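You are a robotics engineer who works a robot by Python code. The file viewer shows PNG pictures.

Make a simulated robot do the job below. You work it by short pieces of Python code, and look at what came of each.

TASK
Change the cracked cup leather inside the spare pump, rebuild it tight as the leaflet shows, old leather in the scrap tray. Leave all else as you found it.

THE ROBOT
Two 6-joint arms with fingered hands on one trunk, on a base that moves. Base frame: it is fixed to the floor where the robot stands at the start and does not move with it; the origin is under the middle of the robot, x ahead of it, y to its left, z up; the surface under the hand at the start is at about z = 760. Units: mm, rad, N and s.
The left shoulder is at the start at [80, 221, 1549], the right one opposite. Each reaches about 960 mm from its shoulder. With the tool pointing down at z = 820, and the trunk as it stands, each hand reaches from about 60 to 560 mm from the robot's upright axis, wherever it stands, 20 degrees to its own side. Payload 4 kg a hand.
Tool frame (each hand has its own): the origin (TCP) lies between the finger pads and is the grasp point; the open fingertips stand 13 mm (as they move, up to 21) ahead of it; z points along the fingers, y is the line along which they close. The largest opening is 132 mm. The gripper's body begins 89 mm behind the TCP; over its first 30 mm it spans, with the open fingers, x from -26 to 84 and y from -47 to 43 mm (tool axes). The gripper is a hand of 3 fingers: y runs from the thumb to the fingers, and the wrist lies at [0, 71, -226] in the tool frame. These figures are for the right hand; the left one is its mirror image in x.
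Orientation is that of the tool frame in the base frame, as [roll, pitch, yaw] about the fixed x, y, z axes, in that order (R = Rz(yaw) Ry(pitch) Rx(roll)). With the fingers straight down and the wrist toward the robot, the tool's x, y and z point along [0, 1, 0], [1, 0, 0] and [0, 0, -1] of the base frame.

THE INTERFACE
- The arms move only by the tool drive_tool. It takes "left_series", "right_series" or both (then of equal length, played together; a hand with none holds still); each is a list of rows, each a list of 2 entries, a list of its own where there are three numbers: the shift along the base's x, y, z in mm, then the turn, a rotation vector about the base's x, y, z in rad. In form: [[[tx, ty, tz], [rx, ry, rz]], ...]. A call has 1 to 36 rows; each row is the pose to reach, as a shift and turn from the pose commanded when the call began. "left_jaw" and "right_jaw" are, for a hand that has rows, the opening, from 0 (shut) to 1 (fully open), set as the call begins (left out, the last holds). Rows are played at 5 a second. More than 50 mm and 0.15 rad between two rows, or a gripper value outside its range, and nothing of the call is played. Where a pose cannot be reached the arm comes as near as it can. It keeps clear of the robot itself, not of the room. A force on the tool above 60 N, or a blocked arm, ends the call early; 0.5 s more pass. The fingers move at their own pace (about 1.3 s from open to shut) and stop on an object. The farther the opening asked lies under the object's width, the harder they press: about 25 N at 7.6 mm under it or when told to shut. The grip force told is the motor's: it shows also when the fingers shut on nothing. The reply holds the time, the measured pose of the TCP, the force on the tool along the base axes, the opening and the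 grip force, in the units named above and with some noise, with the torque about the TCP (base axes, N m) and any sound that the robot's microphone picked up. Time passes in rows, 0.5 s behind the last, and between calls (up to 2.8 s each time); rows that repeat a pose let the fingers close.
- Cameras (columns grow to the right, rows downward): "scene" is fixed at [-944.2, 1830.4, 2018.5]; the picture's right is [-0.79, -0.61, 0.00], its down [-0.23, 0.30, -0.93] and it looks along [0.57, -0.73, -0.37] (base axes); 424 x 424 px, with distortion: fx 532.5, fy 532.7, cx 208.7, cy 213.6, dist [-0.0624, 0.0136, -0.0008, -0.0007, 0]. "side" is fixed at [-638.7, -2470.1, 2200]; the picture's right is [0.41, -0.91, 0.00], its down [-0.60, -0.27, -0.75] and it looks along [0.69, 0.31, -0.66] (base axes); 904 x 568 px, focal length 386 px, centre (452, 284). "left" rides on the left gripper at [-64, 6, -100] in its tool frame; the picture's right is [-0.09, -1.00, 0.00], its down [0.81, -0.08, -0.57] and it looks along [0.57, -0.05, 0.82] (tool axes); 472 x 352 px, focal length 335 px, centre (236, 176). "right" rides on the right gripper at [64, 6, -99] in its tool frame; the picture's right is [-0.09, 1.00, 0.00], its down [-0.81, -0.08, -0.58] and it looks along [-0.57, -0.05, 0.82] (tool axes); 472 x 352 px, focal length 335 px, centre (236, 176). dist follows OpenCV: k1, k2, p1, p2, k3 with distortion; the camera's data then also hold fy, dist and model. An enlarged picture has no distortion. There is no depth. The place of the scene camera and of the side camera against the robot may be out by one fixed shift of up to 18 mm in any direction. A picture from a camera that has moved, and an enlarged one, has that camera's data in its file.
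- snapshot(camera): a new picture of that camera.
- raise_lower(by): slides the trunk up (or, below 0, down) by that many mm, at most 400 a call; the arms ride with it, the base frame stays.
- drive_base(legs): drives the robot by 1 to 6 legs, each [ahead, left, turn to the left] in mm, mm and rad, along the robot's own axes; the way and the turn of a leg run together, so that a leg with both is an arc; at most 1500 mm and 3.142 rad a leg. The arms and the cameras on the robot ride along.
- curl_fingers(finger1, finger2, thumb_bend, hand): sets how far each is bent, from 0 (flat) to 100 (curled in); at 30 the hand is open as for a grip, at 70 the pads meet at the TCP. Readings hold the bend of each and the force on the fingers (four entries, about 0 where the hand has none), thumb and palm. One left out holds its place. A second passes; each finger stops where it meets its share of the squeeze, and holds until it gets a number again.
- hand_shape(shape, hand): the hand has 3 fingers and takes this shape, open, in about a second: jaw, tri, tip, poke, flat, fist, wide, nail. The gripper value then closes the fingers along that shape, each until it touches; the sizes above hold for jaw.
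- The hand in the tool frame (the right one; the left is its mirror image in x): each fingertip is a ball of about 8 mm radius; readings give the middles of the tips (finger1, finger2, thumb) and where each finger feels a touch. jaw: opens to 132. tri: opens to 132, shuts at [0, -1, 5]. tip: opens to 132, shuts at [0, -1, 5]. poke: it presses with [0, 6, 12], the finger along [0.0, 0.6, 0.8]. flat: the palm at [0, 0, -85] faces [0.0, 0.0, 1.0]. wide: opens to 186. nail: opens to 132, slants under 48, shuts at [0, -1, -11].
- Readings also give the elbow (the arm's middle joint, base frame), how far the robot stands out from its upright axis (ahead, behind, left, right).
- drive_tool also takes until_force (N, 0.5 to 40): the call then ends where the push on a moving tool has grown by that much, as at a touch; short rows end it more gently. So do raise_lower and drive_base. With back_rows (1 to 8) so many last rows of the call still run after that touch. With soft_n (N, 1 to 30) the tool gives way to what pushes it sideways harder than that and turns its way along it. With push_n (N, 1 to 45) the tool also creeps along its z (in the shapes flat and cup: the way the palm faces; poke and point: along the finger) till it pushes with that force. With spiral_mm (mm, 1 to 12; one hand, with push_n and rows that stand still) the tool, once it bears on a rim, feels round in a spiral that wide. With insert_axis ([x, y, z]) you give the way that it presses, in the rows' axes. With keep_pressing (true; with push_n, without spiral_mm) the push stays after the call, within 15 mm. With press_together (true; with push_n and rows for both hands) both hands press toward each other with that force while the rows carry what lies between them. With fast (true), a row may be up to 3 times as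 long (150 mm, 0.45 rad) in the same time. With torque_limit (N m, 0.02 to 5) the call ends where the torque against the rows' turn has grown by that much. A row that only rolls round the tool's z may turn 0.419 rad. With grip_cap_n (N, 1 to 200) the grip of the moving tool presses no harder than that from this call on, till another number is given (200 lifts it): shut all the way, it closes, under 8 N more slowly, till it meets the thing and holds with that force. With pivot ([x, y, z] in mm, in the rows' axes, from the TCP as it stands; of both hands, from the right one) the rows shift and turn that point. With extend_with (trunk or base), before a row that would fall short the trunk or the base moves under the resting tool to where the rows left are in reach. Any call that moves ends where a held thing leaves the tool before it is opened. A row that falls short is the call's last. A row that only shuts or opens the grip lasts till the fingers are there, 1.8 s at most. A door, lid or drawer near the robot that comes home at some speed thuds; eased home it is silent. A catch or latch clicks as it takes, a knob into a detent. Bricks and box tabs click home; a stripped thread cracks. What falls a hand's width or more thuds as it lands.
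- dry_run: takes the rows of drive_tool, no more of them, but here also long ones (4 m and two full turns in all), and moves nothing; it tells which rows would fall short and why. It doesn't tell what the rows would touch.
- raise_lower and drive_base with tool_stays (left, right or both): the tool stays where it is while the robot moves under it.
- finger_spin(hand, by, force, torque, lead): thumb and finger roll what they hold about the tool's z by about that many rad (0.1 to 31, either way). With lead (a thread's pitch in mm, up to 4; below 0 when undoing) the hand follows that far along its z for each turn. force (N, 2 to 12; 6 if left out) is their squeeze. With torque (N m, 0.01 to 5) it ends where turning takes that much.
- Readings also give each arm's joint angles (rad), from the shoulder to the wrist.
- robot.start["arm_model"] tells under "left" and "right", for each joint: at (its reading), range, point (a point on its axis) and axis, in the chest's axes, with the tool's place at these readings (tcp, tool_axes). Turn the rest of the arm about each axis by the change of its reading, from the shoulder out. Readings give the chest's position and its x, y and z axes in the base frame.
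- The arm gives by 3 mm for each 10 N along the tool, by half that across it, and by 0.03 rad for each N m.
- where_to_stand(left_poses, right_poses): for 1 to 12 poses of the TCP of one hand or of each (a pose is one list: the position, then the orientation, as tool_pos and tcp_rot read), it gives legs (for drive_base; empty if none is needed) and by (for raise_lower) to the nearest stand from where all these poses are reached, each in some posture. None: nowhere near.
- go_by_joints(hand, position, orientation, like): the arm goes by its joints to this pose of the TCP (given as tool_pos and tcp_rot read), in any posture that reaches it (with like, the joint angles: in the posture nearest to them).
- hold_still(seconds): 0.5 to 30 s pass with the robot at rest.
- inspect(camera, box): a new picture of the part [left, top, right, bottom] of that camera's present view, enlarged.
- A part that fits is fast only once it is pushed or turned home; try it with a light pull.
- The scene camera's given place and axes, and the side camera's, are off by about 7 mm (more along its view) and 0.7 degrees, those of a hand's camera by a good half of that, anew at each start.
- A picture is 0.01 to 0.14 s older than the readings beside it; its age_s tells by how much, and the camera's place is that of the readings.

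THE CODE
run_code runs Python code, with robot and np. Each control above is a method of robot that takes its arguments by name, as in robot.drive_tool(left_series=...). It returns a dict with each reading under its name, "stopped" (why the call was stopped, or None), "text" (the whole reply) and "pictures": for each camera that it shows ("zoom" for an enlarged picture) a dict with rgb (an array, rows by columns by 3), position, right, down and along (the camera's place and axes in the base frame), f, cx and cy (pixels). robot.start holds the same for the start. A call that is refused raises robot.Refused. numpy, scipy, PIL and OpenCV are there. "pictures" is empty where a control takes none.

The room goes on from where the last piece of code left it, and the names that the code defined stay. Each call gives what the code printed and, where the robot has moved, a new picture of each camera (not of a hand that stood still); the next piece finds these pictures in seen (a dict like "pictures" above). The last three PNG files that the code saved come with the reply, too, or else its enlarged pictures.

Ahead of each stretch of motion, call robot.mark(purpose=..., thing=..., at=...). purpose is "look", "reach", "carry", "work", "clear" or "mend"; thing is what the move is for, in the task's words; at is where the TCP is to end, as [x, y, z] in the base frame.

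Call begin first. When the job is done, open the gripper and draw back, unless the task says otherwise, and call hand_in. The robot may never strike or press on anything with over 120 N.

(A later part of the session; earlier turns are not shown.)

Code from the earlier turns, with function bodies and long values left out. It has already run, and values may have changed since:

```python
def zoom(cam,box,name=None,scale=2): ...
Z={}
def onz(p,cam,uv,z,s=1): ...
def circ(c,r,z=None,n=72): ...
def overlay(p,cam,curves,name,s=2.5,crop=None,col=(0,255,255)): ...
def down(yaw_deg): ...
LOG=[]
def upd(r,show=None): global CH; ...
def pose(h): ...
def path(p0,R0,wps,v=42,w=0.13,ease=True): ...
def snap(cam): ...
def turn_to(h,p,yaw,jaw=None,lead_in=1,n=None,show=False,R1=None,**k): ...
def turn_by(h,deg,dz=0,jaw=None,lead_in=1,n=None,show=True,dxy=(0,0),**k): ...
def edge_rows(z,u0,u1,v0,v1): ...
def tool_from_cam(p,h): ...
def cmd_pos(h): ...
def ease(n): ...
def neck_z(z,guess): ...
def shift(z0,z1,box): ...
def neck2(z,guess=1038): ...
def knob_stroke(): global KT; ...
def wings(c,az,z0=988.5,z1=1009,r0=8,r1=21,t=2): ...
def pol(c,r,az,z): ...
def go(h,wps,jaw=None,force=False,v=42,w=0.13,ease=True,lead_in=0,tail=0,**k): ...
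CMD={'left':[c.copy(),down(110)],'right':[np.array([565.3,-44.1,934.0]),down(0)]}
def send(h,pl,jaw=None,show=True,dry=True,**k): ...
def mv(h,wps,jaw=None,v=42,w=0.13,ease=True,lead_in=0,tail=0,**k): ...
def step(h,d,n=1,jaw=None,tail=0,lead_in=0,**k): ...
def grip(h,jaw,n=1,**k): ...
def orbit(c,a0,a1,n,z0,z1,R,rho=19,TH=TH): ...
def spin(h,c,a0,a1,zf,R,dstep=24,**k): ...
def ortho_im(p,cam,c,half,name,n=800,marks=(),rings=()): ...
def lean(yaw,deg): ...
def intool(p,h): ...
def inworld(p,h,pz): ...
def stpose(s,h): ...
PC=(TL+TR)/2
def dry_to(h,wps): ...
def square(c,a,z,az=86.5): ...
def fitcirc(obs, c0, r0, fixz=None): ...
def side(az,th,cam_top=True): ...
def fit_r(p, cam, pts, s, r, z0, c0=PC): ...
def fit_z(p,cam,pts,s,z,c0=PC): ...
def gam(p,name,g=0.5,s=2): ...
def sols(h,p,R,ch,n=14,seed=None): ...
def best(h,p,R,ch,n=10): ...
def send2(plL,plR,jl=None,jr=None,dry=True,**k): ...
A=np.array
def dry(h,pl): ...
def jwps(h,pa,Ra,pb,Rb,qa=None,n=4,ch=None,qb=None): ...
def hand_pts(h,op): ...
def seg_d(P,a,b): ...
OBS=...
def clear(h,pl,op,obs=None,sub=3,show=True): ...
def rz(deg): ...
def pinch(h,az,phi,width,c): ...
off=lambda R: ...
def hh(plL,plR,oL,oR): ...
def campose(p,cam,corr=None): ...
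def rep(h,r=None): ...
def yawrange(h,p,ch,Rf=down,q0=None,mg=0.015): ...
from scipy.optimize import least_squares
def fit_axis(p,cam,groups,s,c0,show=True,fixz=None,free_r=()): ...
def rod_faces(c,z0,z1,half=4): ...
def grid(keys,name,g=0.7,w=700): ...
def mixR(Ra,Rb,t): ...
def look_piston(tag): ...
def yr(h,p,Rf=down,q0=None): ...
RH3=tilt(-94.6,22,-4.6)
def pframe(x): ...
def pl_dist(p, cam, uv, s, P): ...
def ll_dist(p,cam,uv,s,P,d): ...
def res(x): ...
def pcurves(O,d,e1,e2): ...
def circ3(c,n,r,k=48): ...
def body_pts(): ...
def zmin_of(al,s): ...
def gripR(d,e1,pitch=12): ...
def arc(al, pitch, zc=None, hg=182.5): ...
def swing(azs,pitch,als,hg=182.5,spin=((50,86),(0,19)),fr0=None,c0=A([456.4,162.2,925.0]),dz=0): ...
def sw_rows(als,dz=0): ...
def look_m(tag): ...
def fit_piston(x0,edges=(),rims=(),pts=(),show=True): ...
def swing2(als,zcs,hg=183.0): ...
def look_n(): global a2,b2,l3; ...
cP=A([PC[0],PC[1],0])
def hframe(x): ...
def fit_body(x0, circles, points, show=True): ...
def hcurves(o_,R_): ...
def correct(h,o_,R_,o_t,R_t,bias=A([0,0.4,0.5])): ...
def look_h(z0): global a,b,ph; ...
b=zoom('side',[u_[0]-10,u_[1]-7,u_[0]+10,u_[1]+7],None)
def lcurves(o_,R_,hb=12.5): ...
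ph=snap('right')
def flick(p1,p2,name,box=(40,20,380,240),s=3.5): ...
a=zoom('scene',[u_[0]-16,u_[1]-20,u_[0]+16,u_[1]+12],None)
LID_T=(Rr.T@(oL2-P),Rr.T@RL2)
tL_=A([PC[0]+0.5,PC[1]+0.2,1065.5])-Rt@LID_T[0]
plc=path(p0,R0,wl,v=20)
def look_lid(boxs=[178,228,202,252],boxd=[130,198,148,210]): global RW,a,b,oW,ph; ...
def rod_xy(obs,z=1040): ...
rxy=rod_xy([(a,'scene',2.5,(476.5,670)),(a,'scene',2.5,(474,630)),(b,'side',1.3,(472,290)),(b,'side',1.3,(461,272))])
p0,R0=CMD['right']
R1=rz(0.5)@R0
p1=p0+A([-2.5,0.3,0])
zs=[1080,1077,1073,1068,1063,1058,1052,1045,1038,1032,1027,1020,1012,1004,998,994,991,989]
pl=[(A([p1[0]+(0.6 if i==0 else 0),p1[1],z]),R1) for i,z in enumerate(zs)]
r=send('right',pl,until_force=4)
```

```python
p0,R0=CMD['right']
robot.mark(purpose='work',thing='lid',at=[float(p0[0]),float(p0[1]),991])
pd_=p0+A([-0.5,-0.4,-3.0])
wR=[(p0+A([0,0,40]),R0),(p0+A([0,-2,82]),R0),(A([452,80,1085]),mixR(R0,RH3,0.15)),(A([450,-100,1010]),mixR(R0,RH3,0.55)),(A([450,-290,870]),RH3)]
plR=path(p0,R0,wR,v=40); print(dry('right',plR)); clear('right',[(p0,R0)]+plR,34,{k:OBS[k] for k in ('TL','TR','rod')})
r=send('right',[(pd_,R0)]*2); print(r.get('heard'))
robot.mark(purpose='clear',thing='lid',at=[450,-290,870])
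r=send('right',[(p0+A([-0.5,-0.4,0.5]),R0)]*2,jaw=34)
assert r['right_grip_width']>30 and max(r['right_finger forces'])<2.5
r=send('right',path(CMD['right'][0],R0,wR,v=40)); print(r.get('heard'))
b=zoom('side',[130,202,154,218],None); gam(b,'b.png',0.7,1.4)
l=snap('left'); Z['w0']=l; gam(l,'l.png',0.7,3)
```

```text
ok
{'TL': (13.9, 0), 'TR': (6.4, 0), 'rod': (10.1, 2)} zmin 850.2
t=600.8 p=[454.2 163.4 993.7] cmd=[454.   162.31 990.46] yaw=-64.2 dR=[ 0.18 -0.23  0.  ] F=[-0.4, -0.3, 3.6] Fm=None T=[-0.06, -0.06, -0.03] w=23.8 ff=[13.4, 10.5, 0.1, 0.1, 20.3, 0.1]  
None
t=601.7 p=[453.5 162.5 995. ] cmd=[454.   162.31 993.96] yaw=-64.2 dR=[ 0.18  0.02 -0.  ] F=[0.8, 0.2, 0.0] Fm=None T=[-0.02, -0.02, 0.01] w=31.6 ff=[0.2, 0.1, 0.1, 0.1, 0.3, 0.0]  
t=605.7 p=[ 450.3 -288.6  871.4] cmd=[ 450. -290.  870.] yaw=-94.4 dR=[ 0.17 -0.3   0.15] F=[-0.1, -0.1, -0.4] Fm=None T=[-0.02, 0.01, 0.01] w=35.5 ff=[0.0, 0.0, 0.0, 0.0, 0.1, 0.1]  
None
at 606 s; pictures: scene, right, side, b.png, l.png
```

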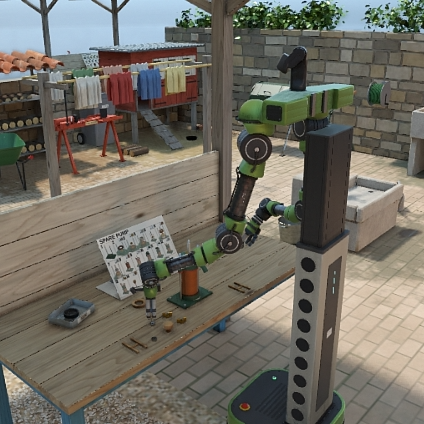

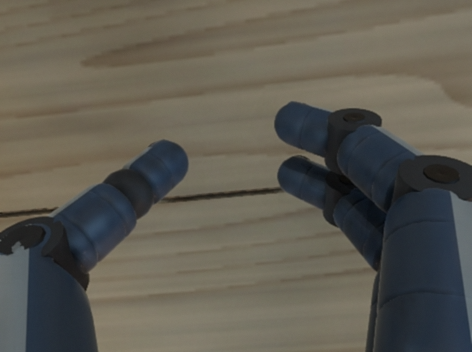

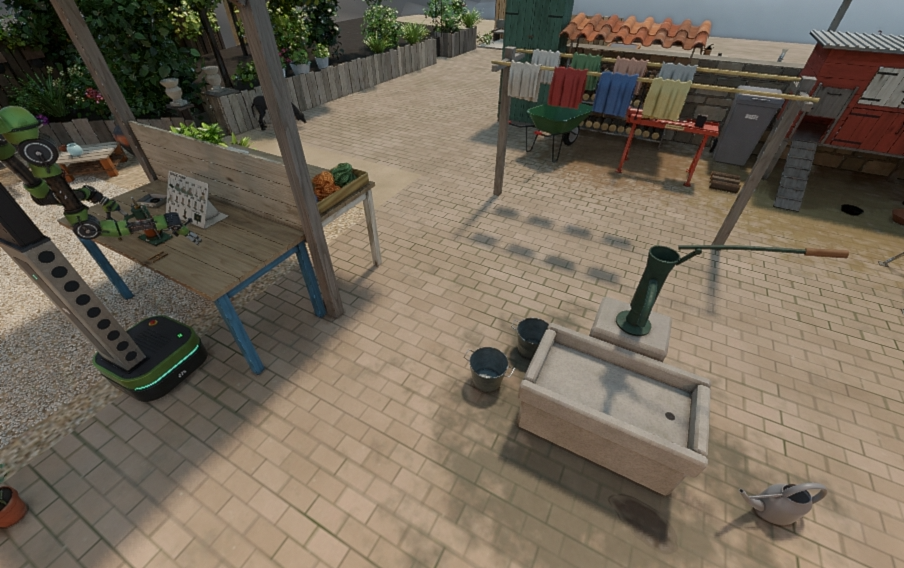

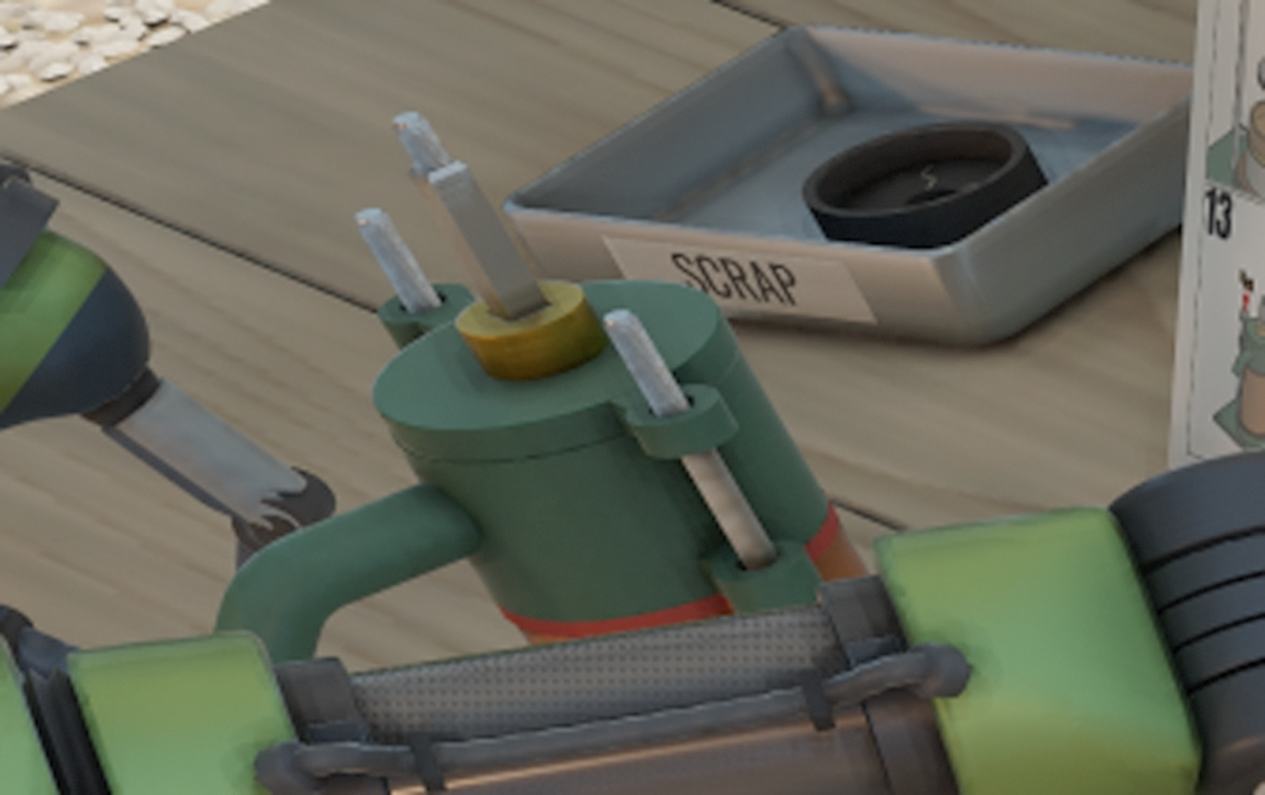

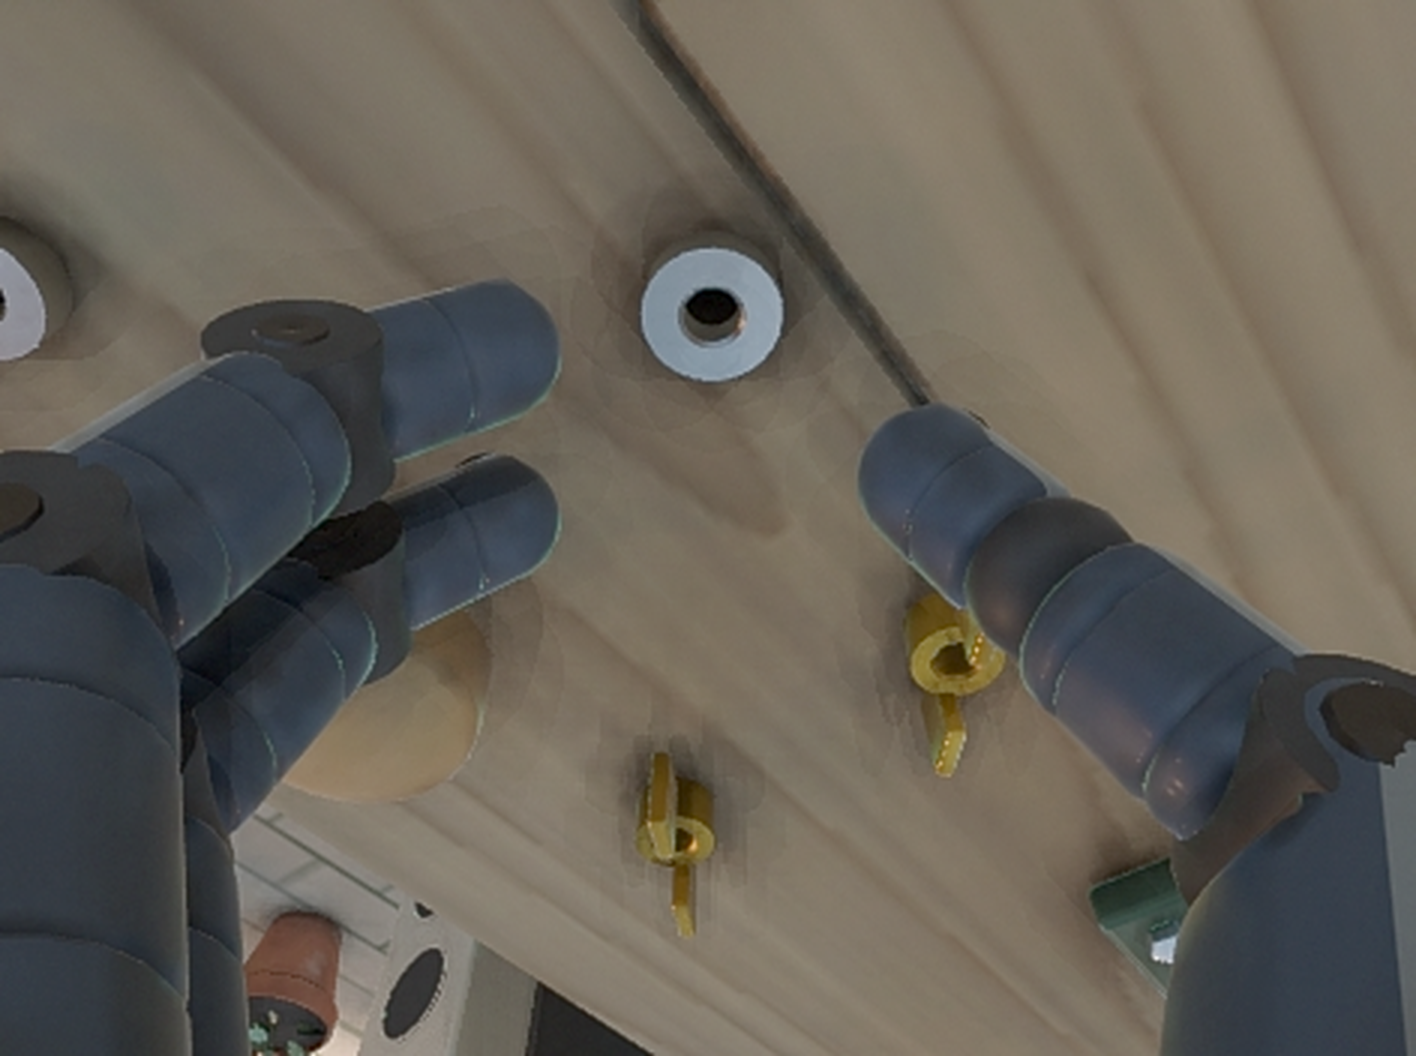

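```python
W1=onz(l,'left',(712,314),766.8,3); print('washer 1',W1,'dia',np.linalg.norm(onz(l,'left',(641,314),766.8,3)-onz(l,'left',(783,314),766.8,3)),'hole',np.linalg.norm(onz(l,'left',(682,315),766.8,3)-onz(l,'left',(743,315),766.8,3)))
print('nut L',onz(l,'left',(677,840),769.3,3),'nut R',onz(l,'left',(957,660),769.3,3), pose('left')[0])
grid(['ln28','ln29','ln30','ln31','ln32','ln33'],'a.png'); grid(['ln17','ln18','ln19','ln20','n17','n19'],'b.png')
for i in (80,81,82,83,84,85,94,95,96,97,98,99,100): e=LOG[i]; print(i,e['left_tool_pos'],e['left_grip_width'],e['left_fingertips'],e.get('left_touch'))
```

```text
washer 1 [436.1  437.52 766.8 ] dia 22.42378011549246 hole 9.638429183929084
nut L [346.35 348.58 769.3 ] nut R [425.01 352.97 769.3 ] [436.7 437.8 816.8]
80 [451.6, 102.2, 1003.6] 24.9 [[-12.4, 20.4, -10.8], [11.8, 19.2, -10.9], [-0.7, -20.7, -11.7]] None
81 [454.2, 102.4, 989.3] 24.9 [[-12.4, 20.4, -10.8], [11.8, 19.2, -10.9], [-0.2, -22.2, -12.2]] None
82 [454.2, 102.1, 989.3] 9.8 [[-11.2, 13.5, -11.9], [11.7, 12.0, -11.8], [0.1, -12.9, -12.8]] [[-7.0, 9.3, -11.7], [6.6, 8.5, -12.5], [-1.1, -5.4, -11.5]]
83 [453.2, 101.5, 1012.8] 9.5 [[-12.0, 12.7, -11.0], [11.7, 12.0, -11.8], [0.1, -12.9, -12.8]] [[-7.4, 8.6, -12.0], [7.4, 8.3, -12.1], [-1.1, -6.5, -12.0]]
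84 [428.6, 351.4, 770.0] 9.2 [[-11.7, 13.6, -12.5], [11.7, 11.2, -10.9], [0.4, -12.2, -12.4]] [[-7.5, 10.6, -11.9], [5.6, 8.7, -10.6], [-0.7, -6.0, -12.4]]
85 [425.4, 350.2, 757.4] 9.4 [[-11.7, 13.6, -12.5], [12.6, 12.4, -10.9], [0.1, -11.8, -13.2]] [[-7.5, 9.9, -11.6], [7.6, 9.3, -11.5], [-1.2, -5.6, -12.3]]
94 [452.5, 100.2, 984.9] 28.5 [[-12.4, 22.2, -11.6], [12.2, 22.0, -11.1], [0.6, -23.8, -11.6]] None
95 [454.4, 99.8, 977.0] 28.5 [[-11.8, 23.1, -11.0], [12.2, 22.0, -11.1], [0.6, -23.8, -11.6]] [[-10.5, 18.1, -2.8], None, None]
96 [452.9, 101.5, 976.1] 14.5 [[-11.7, 16.0, -11.3], [12.5, 13.6, -11.0], [-0.1, -14.8, -12.3]] [[-9.2, 10.9, -7.9], [5.7, 11.4, -11.0], [0.3, -8.5, -11.7]]
97 [452.4, 100.8, 1011.1] 12.9 [[-12.2, 14.8, -10.8], [12.5, 13.6, -11.0], [-0.9, -15.8, -11.4]] [[-7.4, 9.3, -7.1], [5.8, 10.3, -8.6], [-0.2, -9.0, -11.2]]
98 [352.0, 514.0, 766.9] 13.0 [[-12.2, 14.8, -10.8], [12.5, 13.6, -11.0], [-0.9, -15.8, -11.4]] [[-7.8, 10.1, -7.4], [5.9, 9.9, -10.5], [0.3, -9.3, -11.8]]
99 [351.6, 514.1, 758.0] 13.6 [[-12.6, 15.1, -12.2], [11.6, 13.8, -9.9], [0.2, -14.9, -11.8]] [[-8.2, 10.2, -8.9], [5.3, 9.9, -10.8], [1.8, -9.2, -9.7]]
100 [351.6, 514.3, 758.2] 31.2 [[-12.0, 22.6, -10.7], [12.2, 22.3, -11.0], [0.6, -26.3, -11.9]] [None, None, [0.6, -25.1, -0.4]]
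at 606 s; pictures: a.png, b.png
```

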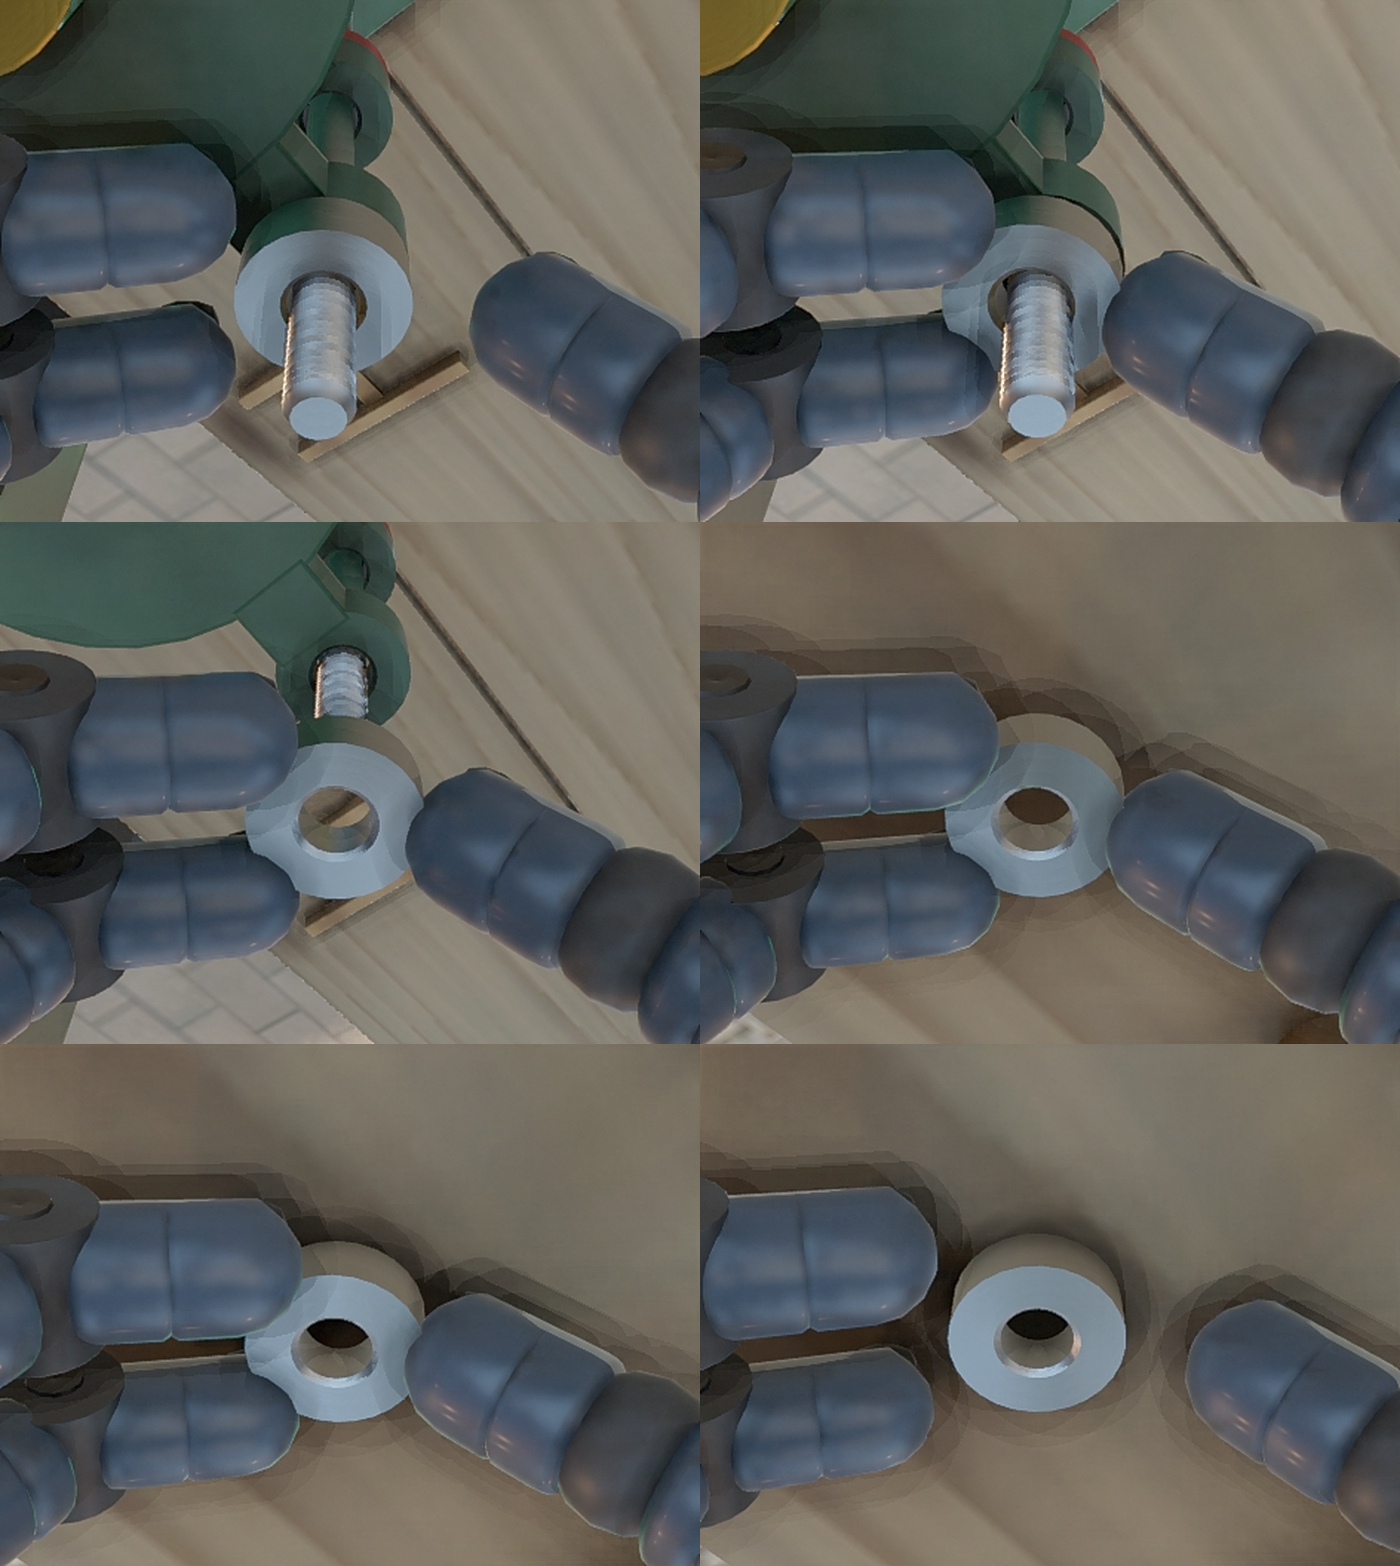

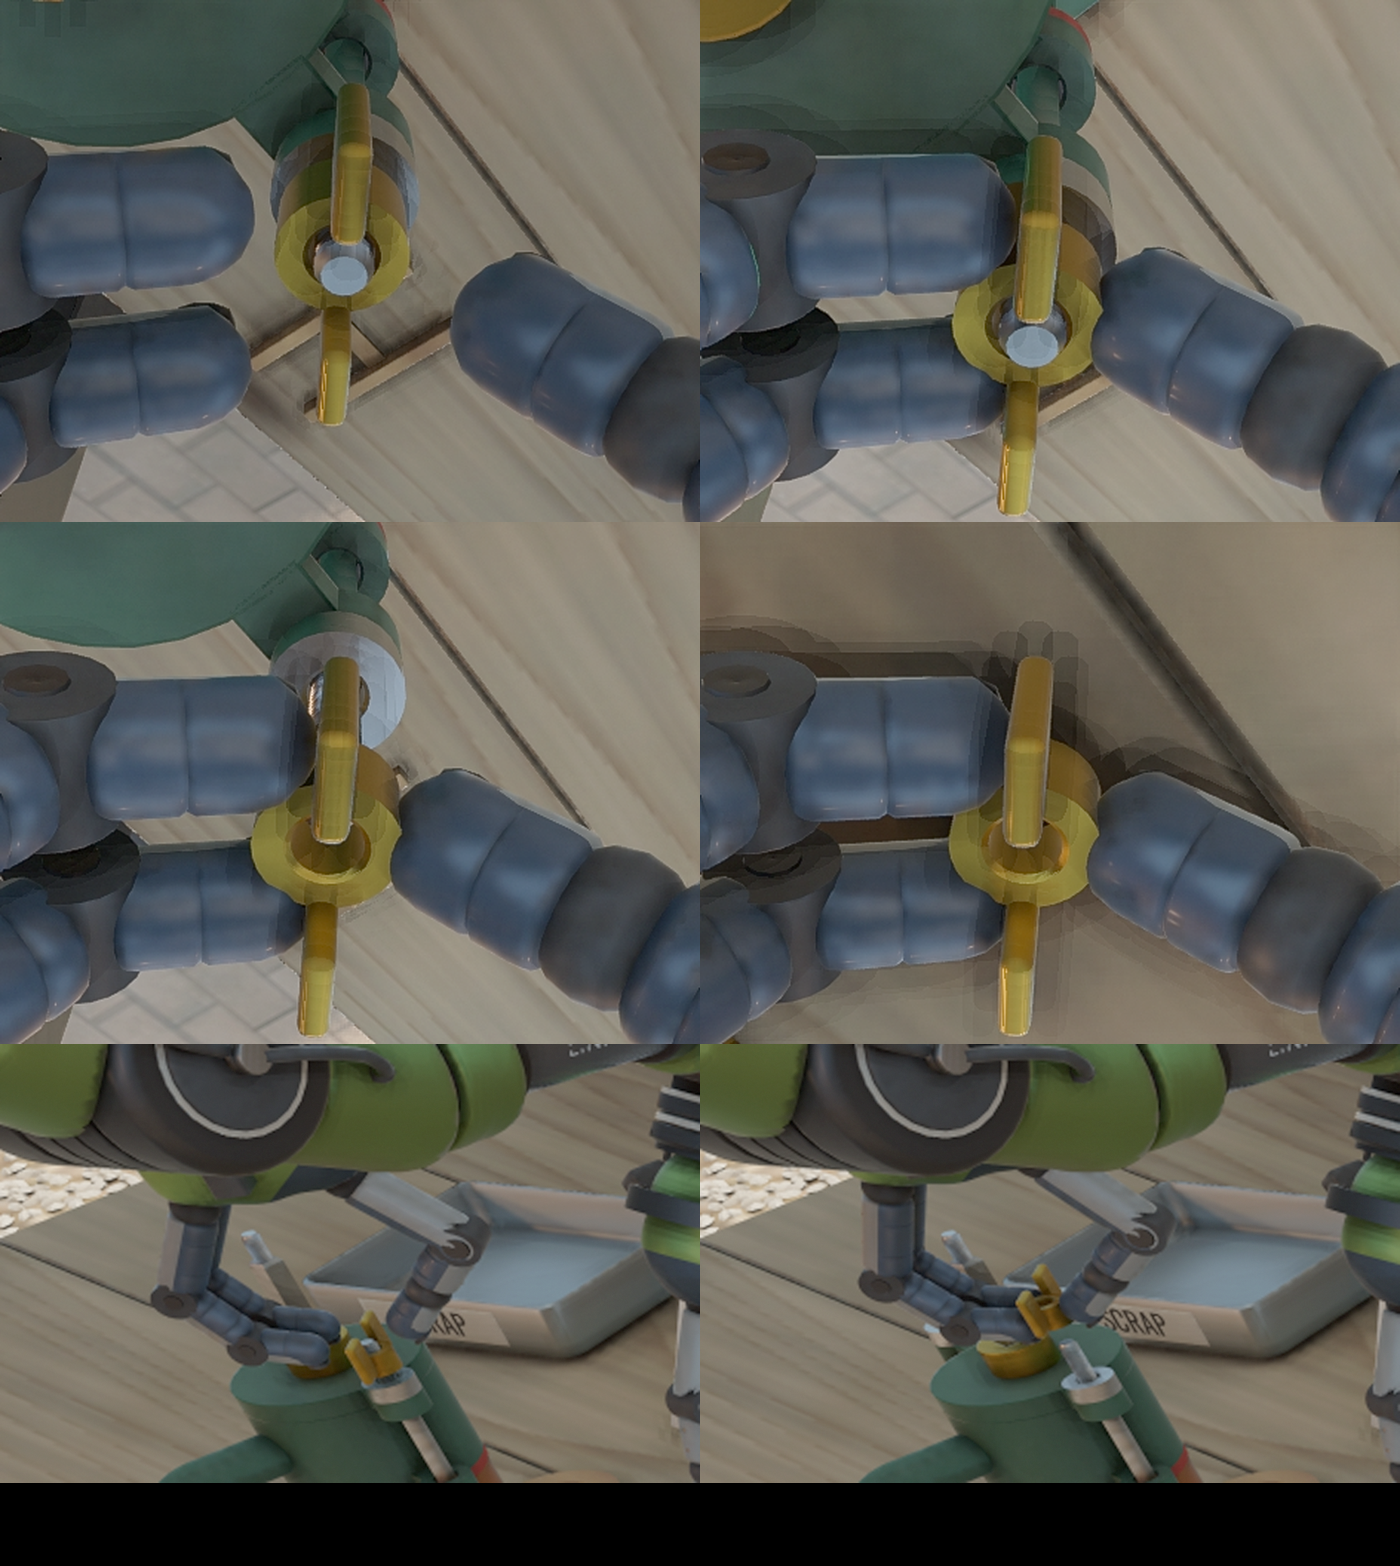

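```python
RW_=down(133)
pW=A([W1[0],W1[1],0])-1.4*RW_[:,1]; pW[2]=757.5
robot.mark(purpose='reach',thing='washer',at=[float(x) for x in pW])
r=robot.hand_shape(shape='nail',hand='left'); upd(r)
pl=path(CMD['left'][0],CMD['left'][1],[(pW+A([0,-0.5,12]),RW_)],v=8)
r=send('left',pl,jaw=29,grip_cap_n=7)
print(r['left_fingertips'])
BOXL=[170,100,310,205]
def lz(name='l.png',curves=(),s=2.5,g=0.7):
    p=zoom('left',BOXL,None); q=dict(p); q['rgb']=np.clip((p['rgb']/255.)**g*255,0,255).astype(np.uint8); overlay(q,'left',list(curves),name,s=s); return p
P,Rr=pose('left'); c=P+1.4*Rr[:,1]; c[2]=0
l=lz('l.png',[circ(c,11.2,766.8),circ(c,4.8,766.8)])
```

```text
t=608.7 p=[436.7 437.3 771.5] cmd=[437.05 436.   769.5 ] yaw=133.0 dR=[ 0.43  0.01 -0.05] F=[-0.7, -0.4, 0.4] Fm=None T=[0.02, -0.01, -0.01] w=30.5 ff=[0.0, 0.0, 0.0, 0.1, 0.0, 0.0]  
[[-12.1, 23.2, -10.9], [11.9, 24.2, -11.4], [-0.5, -22.5, -13.2]]
at 609 s; pictures: scene, left, side, l.png
```

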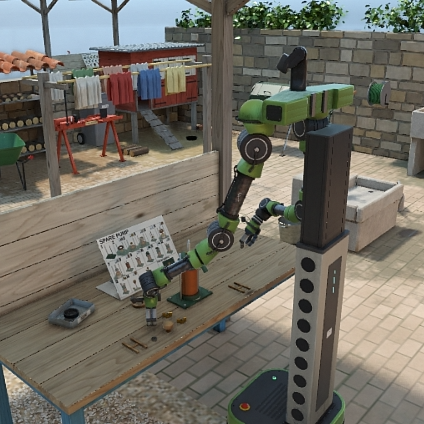

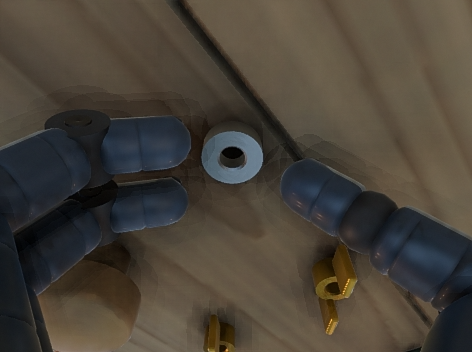

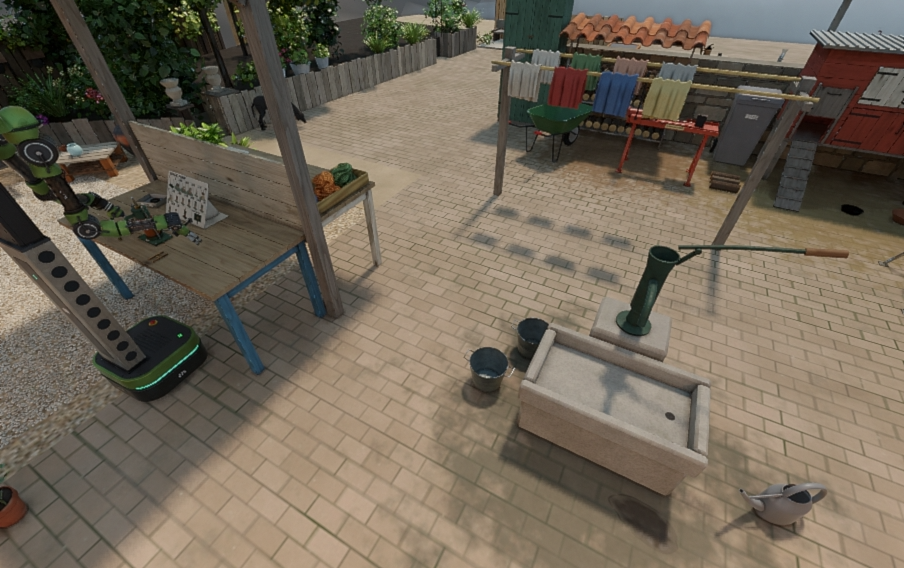

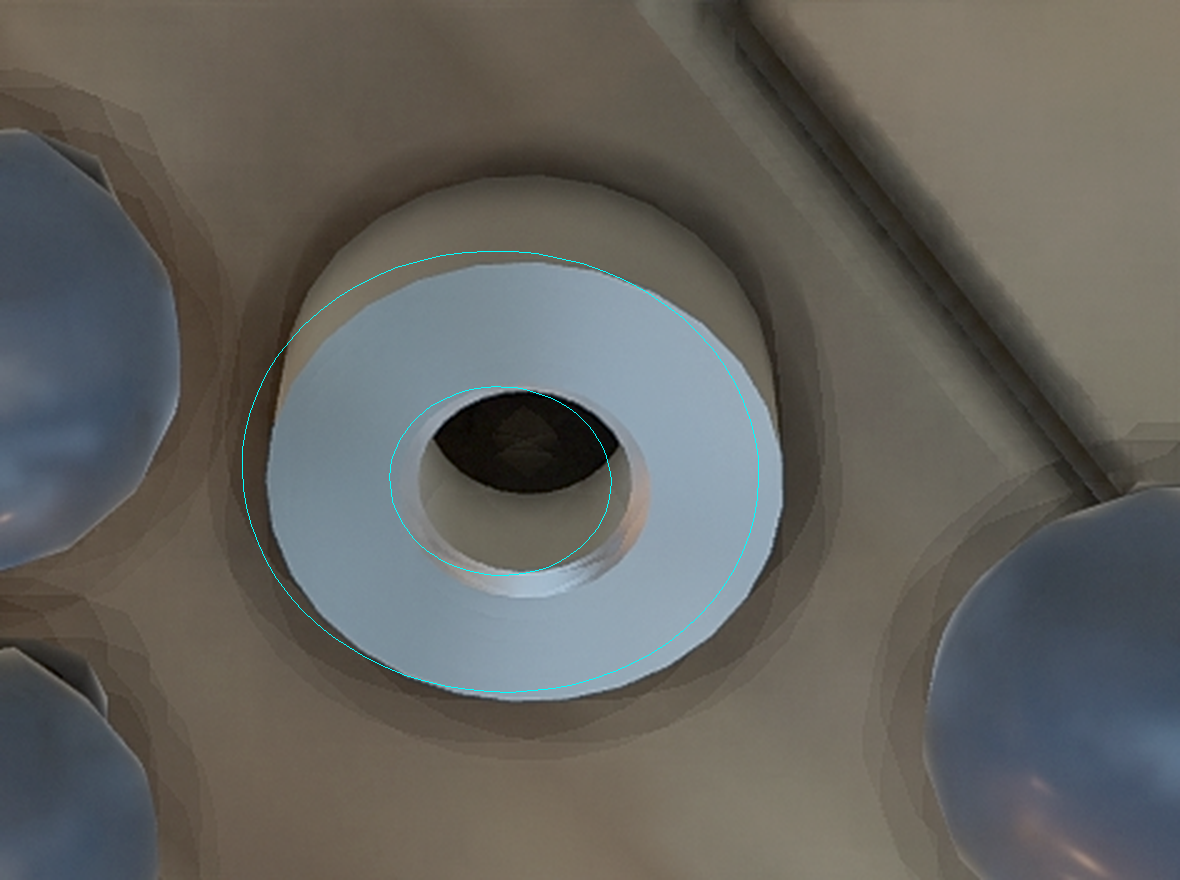

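```python
def pick_small(cap,zend=754.0,dxy=(0,0)):
    p0,R0=CMD['left']; p0=p0+A([dxy[0],dxy[1],0])
    zs=np.arange(p0[2]-4,zend-0.1,-3.0)
    r=send('left',[(A([p0[0],p0[1],z]),R0) for z in zs],until_force=2.0)
    p1=CMD['left'][0].copy()
    r=send('left',[(p1,R0)]*4,jaw=0,grip_cap_n=cap,push_n=3)
    if r['left_finger forces'][4]<cap*0.5: r=send('left',[tuple(CMD['left'])]*3)
    print(r['left_fingertips'],r['left_touch']); return r
r=pick_small(7)
P,Rr=pose('left'); c=P+1.4*Rr[:,1]; c[2]=0
l=lz('l.png',[circ(c,11.2,766.8),circ(c,4.8,766.8)])
```

```text
t=609.8 p=[437.6 437.9 760.6] cmd=[437.05 436.   756.5 ] yaw=133.1 dR=[0.43 0.01 0.06] F=[0.4, -0.1, 1.4] Fm=None T=[-0.03, 0.0, -0.04] w=28.3 ff=[0.0, 0.1, 0.1, 0.1, 0.9, 0.0]  
t=611.8 p=[437.5 438.3 760.4] cmd=[437.42 437.75 757.46] yaw=133.1 dR=[0.43 0.01 0.06] F=[1.4, 0.5, 3.2] Fm=[0.44, -0.02, 2.56] T=[0.0, 0.02, 0.02] w=11.3 ff=[1.9, 6.5, 0.0, 0.0, 7.0, 0.0]  
[[-12.1, 11.7, -10.6], [11.4, 14.7, -10.6], [0.4, -15.4, -12.2]] [[-6.2, 8.1, -8.1], [7.2, 10.5, -6.2], [2.4, -8.2, -8.9]]
at 612 s; pictures: scene, left, side, l.png
```

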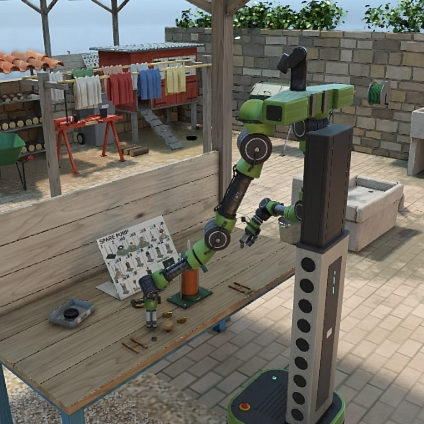

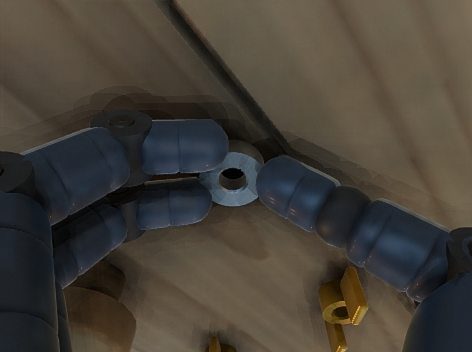

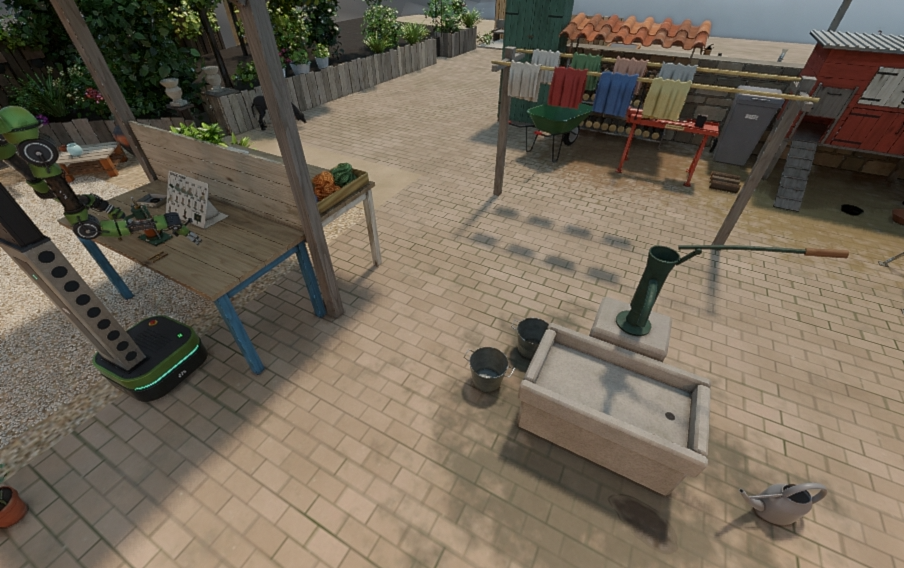

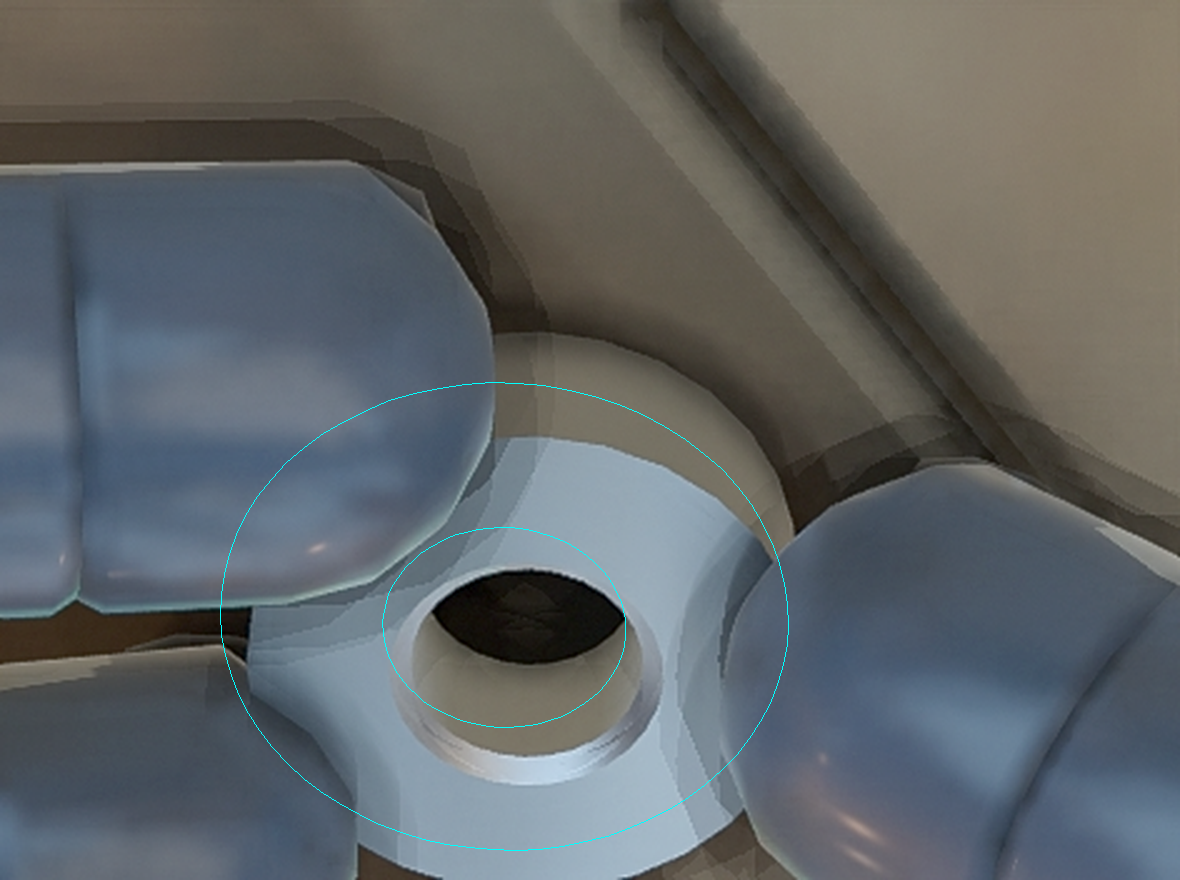

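```python
print(CMD)
print(pose('left'))
```

```text
{'left': [array([437.42, 437.75, 757.46]), array([[-0.73, -0.68,  0.  ],
       [-0.68,  0.73,  0.  ],
       [-0.  ,  0.  , -1.  ]])], 'right': [array([ 450., -290.,  870.]), array([[ 0.92, -0.08,  0.37],
       [-0.07, -1.  , -0.03],
       [ 0.37,  0.  , -0.93]])]}
(array([437.5, 438.3, 760.4]), array([[-0.73, -0.68, -0.  ],
       [-0.68,  0.73,  0.01],
       [-0.  ,  0.01, -1.  ]]))
at 612 s; pictures: none, as the robot has not moved
```

```python
print(OBS); print(BOXL); rep('left')
Z['w1a']=lz('l.png')
print([k for k in Z if k.startswith('ln')])
```

```text
{'TL': ([np.float64(458.9), np.float64(217.8), 770], [np.float64(458.9), np.float64(217.8), 1003], 4.5), 'TR': ([np.float64(451.9), np.float64(102.2), 770], [np.float64(451.9), np.float64(102.2), 1003], 4.5), 'rod': ([np.float64(455.4), np.float64(160.0), 900], [np.float64(455.4), np.float64(160.0), 1047], 6), 'spout': ([416, 162.4, 950], [370, 165.5, 948], 10.5), 'spout2': ([370, 165.5, 948], [351, 168, 926], 10.5)}
[170, 100, 310, 205]
{'bend': [73.0, 71.0, 53.0], 'finger forces': [1.9, 6.5, 0.0, 0.0, 7.0, 0.0], 'fingertips': [[-12.1, 11.7, -10.6], [11.4, 14.7, -10.6], [0.4, -15.4, -12.2]], 'touch': [[-6.2, 8.1, -8.1], [7.2, 10.5, -6.2], [2.4, -8.2, -8.9]], 'gripper_force': 6.9}
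['ln1', 'ln2', 'ln3', 'ln6', 'ln7', 'ln8', 'ln9', 'ln10', 'ln11', 'ln12', 'ln13', 'ln14', 'ln15', 'ln16', 'ln17', 'ln18', 'ln19', 'ln20', 'ln21', 'ln22', 'ln23', 'ln24', 'ln25', 'ln26', 'ln27', 'ln28', 'ln29', 'ln30', 'ln31', 'ln32', 'ln33']
at 612 s; pictures: l.png
```

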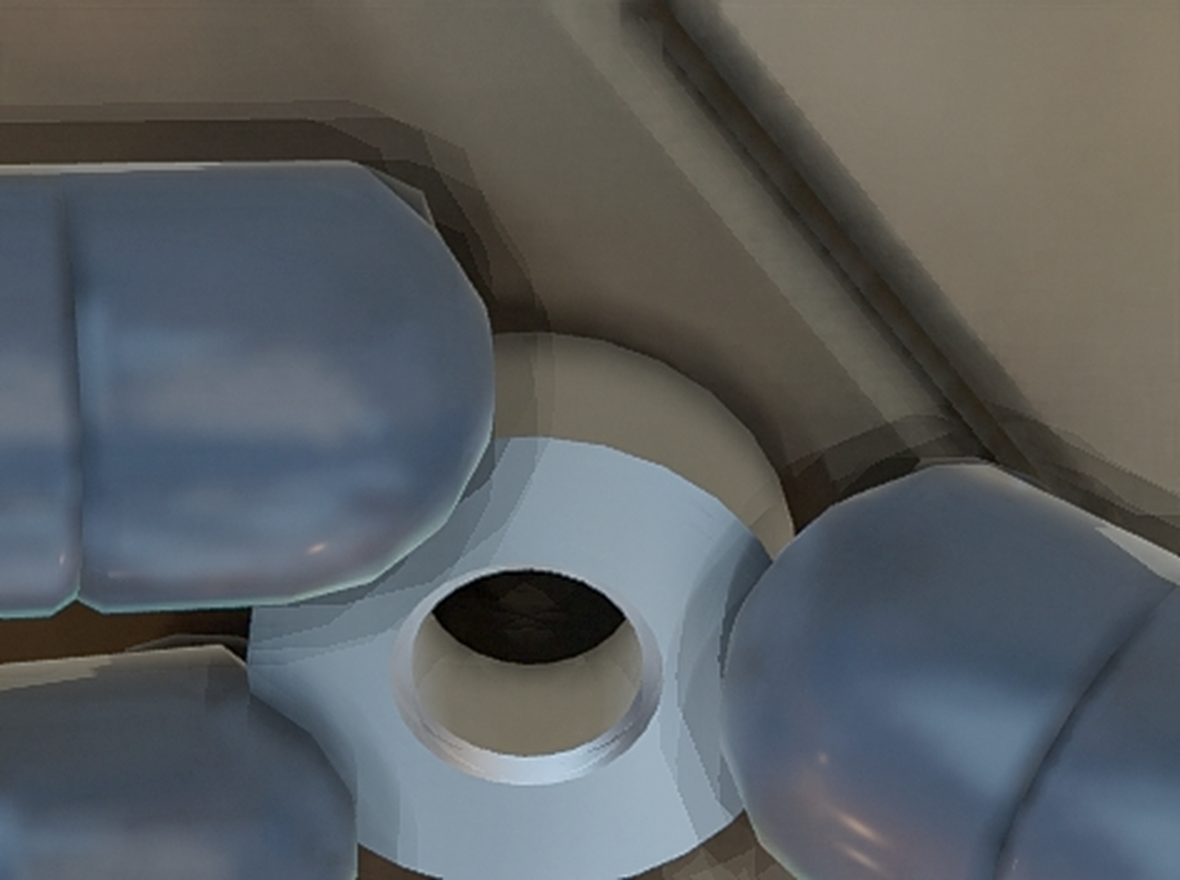

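```python
grid(['ln29','ln30','ln31','w1a'],'g.png')
for i,l in enumerate(LOG):
    if 'left_tool_pos' in l and abs(l['left_tool_pos'][0]-455)<12 and 970<l['left_tool_pos'][2]<1015 and 5<l['left_grip_width']<16 and l['left_fingertips'][0][2]<-5:
        print(i,l['t'],l['left_tool_pos'],l['left_grip_width'],l['left_finger forces'],l['left_fingertips'],l['left_touch'])
```

```text
82 276.4 [454.2, 102.1, 989.3] 9.8 [3.5, 2.8, 0.0, 0.1, 8.2, 0.0] [[-11.2, 13.5, -11.9], [11.7, 12.0, -11.8], [0.1, -12.9, -12.8]] [[-7.0, 9.3, -11.7], [6.6, 8.5, -12.5], [-1.1, -5.4, -11.5]]
83 277.9 [453.2, 101.5, 1012.8] 9.5 [4.7, 3.7, 0.1, 0.1, 6.8, 0.0] [[-12.0, 12.7, -11.0], [11.7, 12.0, -11.8], [0.1, -12.9, -12.8]] [[-7.4, 8.6, -12.0], [7.4, 8.3, -12.1], [-1.1, -6.5, -12.0]]
89 291.6 [460.3, 217.0, 978.9] 14.5 [2.9, 3.4, 0.0, 0.0, 6.1, 0.0] [[-12.2, 14.7, -11.0], [12.3, 15.4, -11.4], [0.1, -14.7, -12.0]] [[-8.1, 10.3, -7.9], [7.6, 10.2, -6.0], [1.7, -8.9, -10.4]]
90 293.5 [461.4, 216.4, 1011.9] 13.7 [2.9, 3.3, 0.0, 0.0, 5.4, 0.1] [[-12.2, 14.7, -11.0], [12.3, 15.4, -11.4], [0.1, -14.7, -12.0]] [[-7.4, 9.4, -5.0], [6.7, 10.1, -4.9], [1.2, -8.3, -10.8]]
96 307.6 [452.9, 101.5, 976.1] 14.5 [5.0, 2.6, 0.0, 0.0, 5.8, 0.1] [[-11.7, 16.0, -11.3], [12.5, 13.6, -11.0], [-0.1, -14.8, -12.3]] [[-9.2, 10.9, -7.9], [5.7, 11.4, -11.0], [0.3, -8.5, -11.7]]
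97 309.5 [452.4, 100.8, 1011.1] 12.9 [4.1, 2.3, 0.0, 0.1, 4.9, 0.1] [[-12.2, 14.8, -10.8], [12.5, 13.6, -11.0], [-0.9, -15.8, -11.4]] [[-7.4, 9.3, -7.1], [5.8, 10.3, -8.6], [-0.2, -9.0, -11.2]]
at 612 s; pictures: g.png
```

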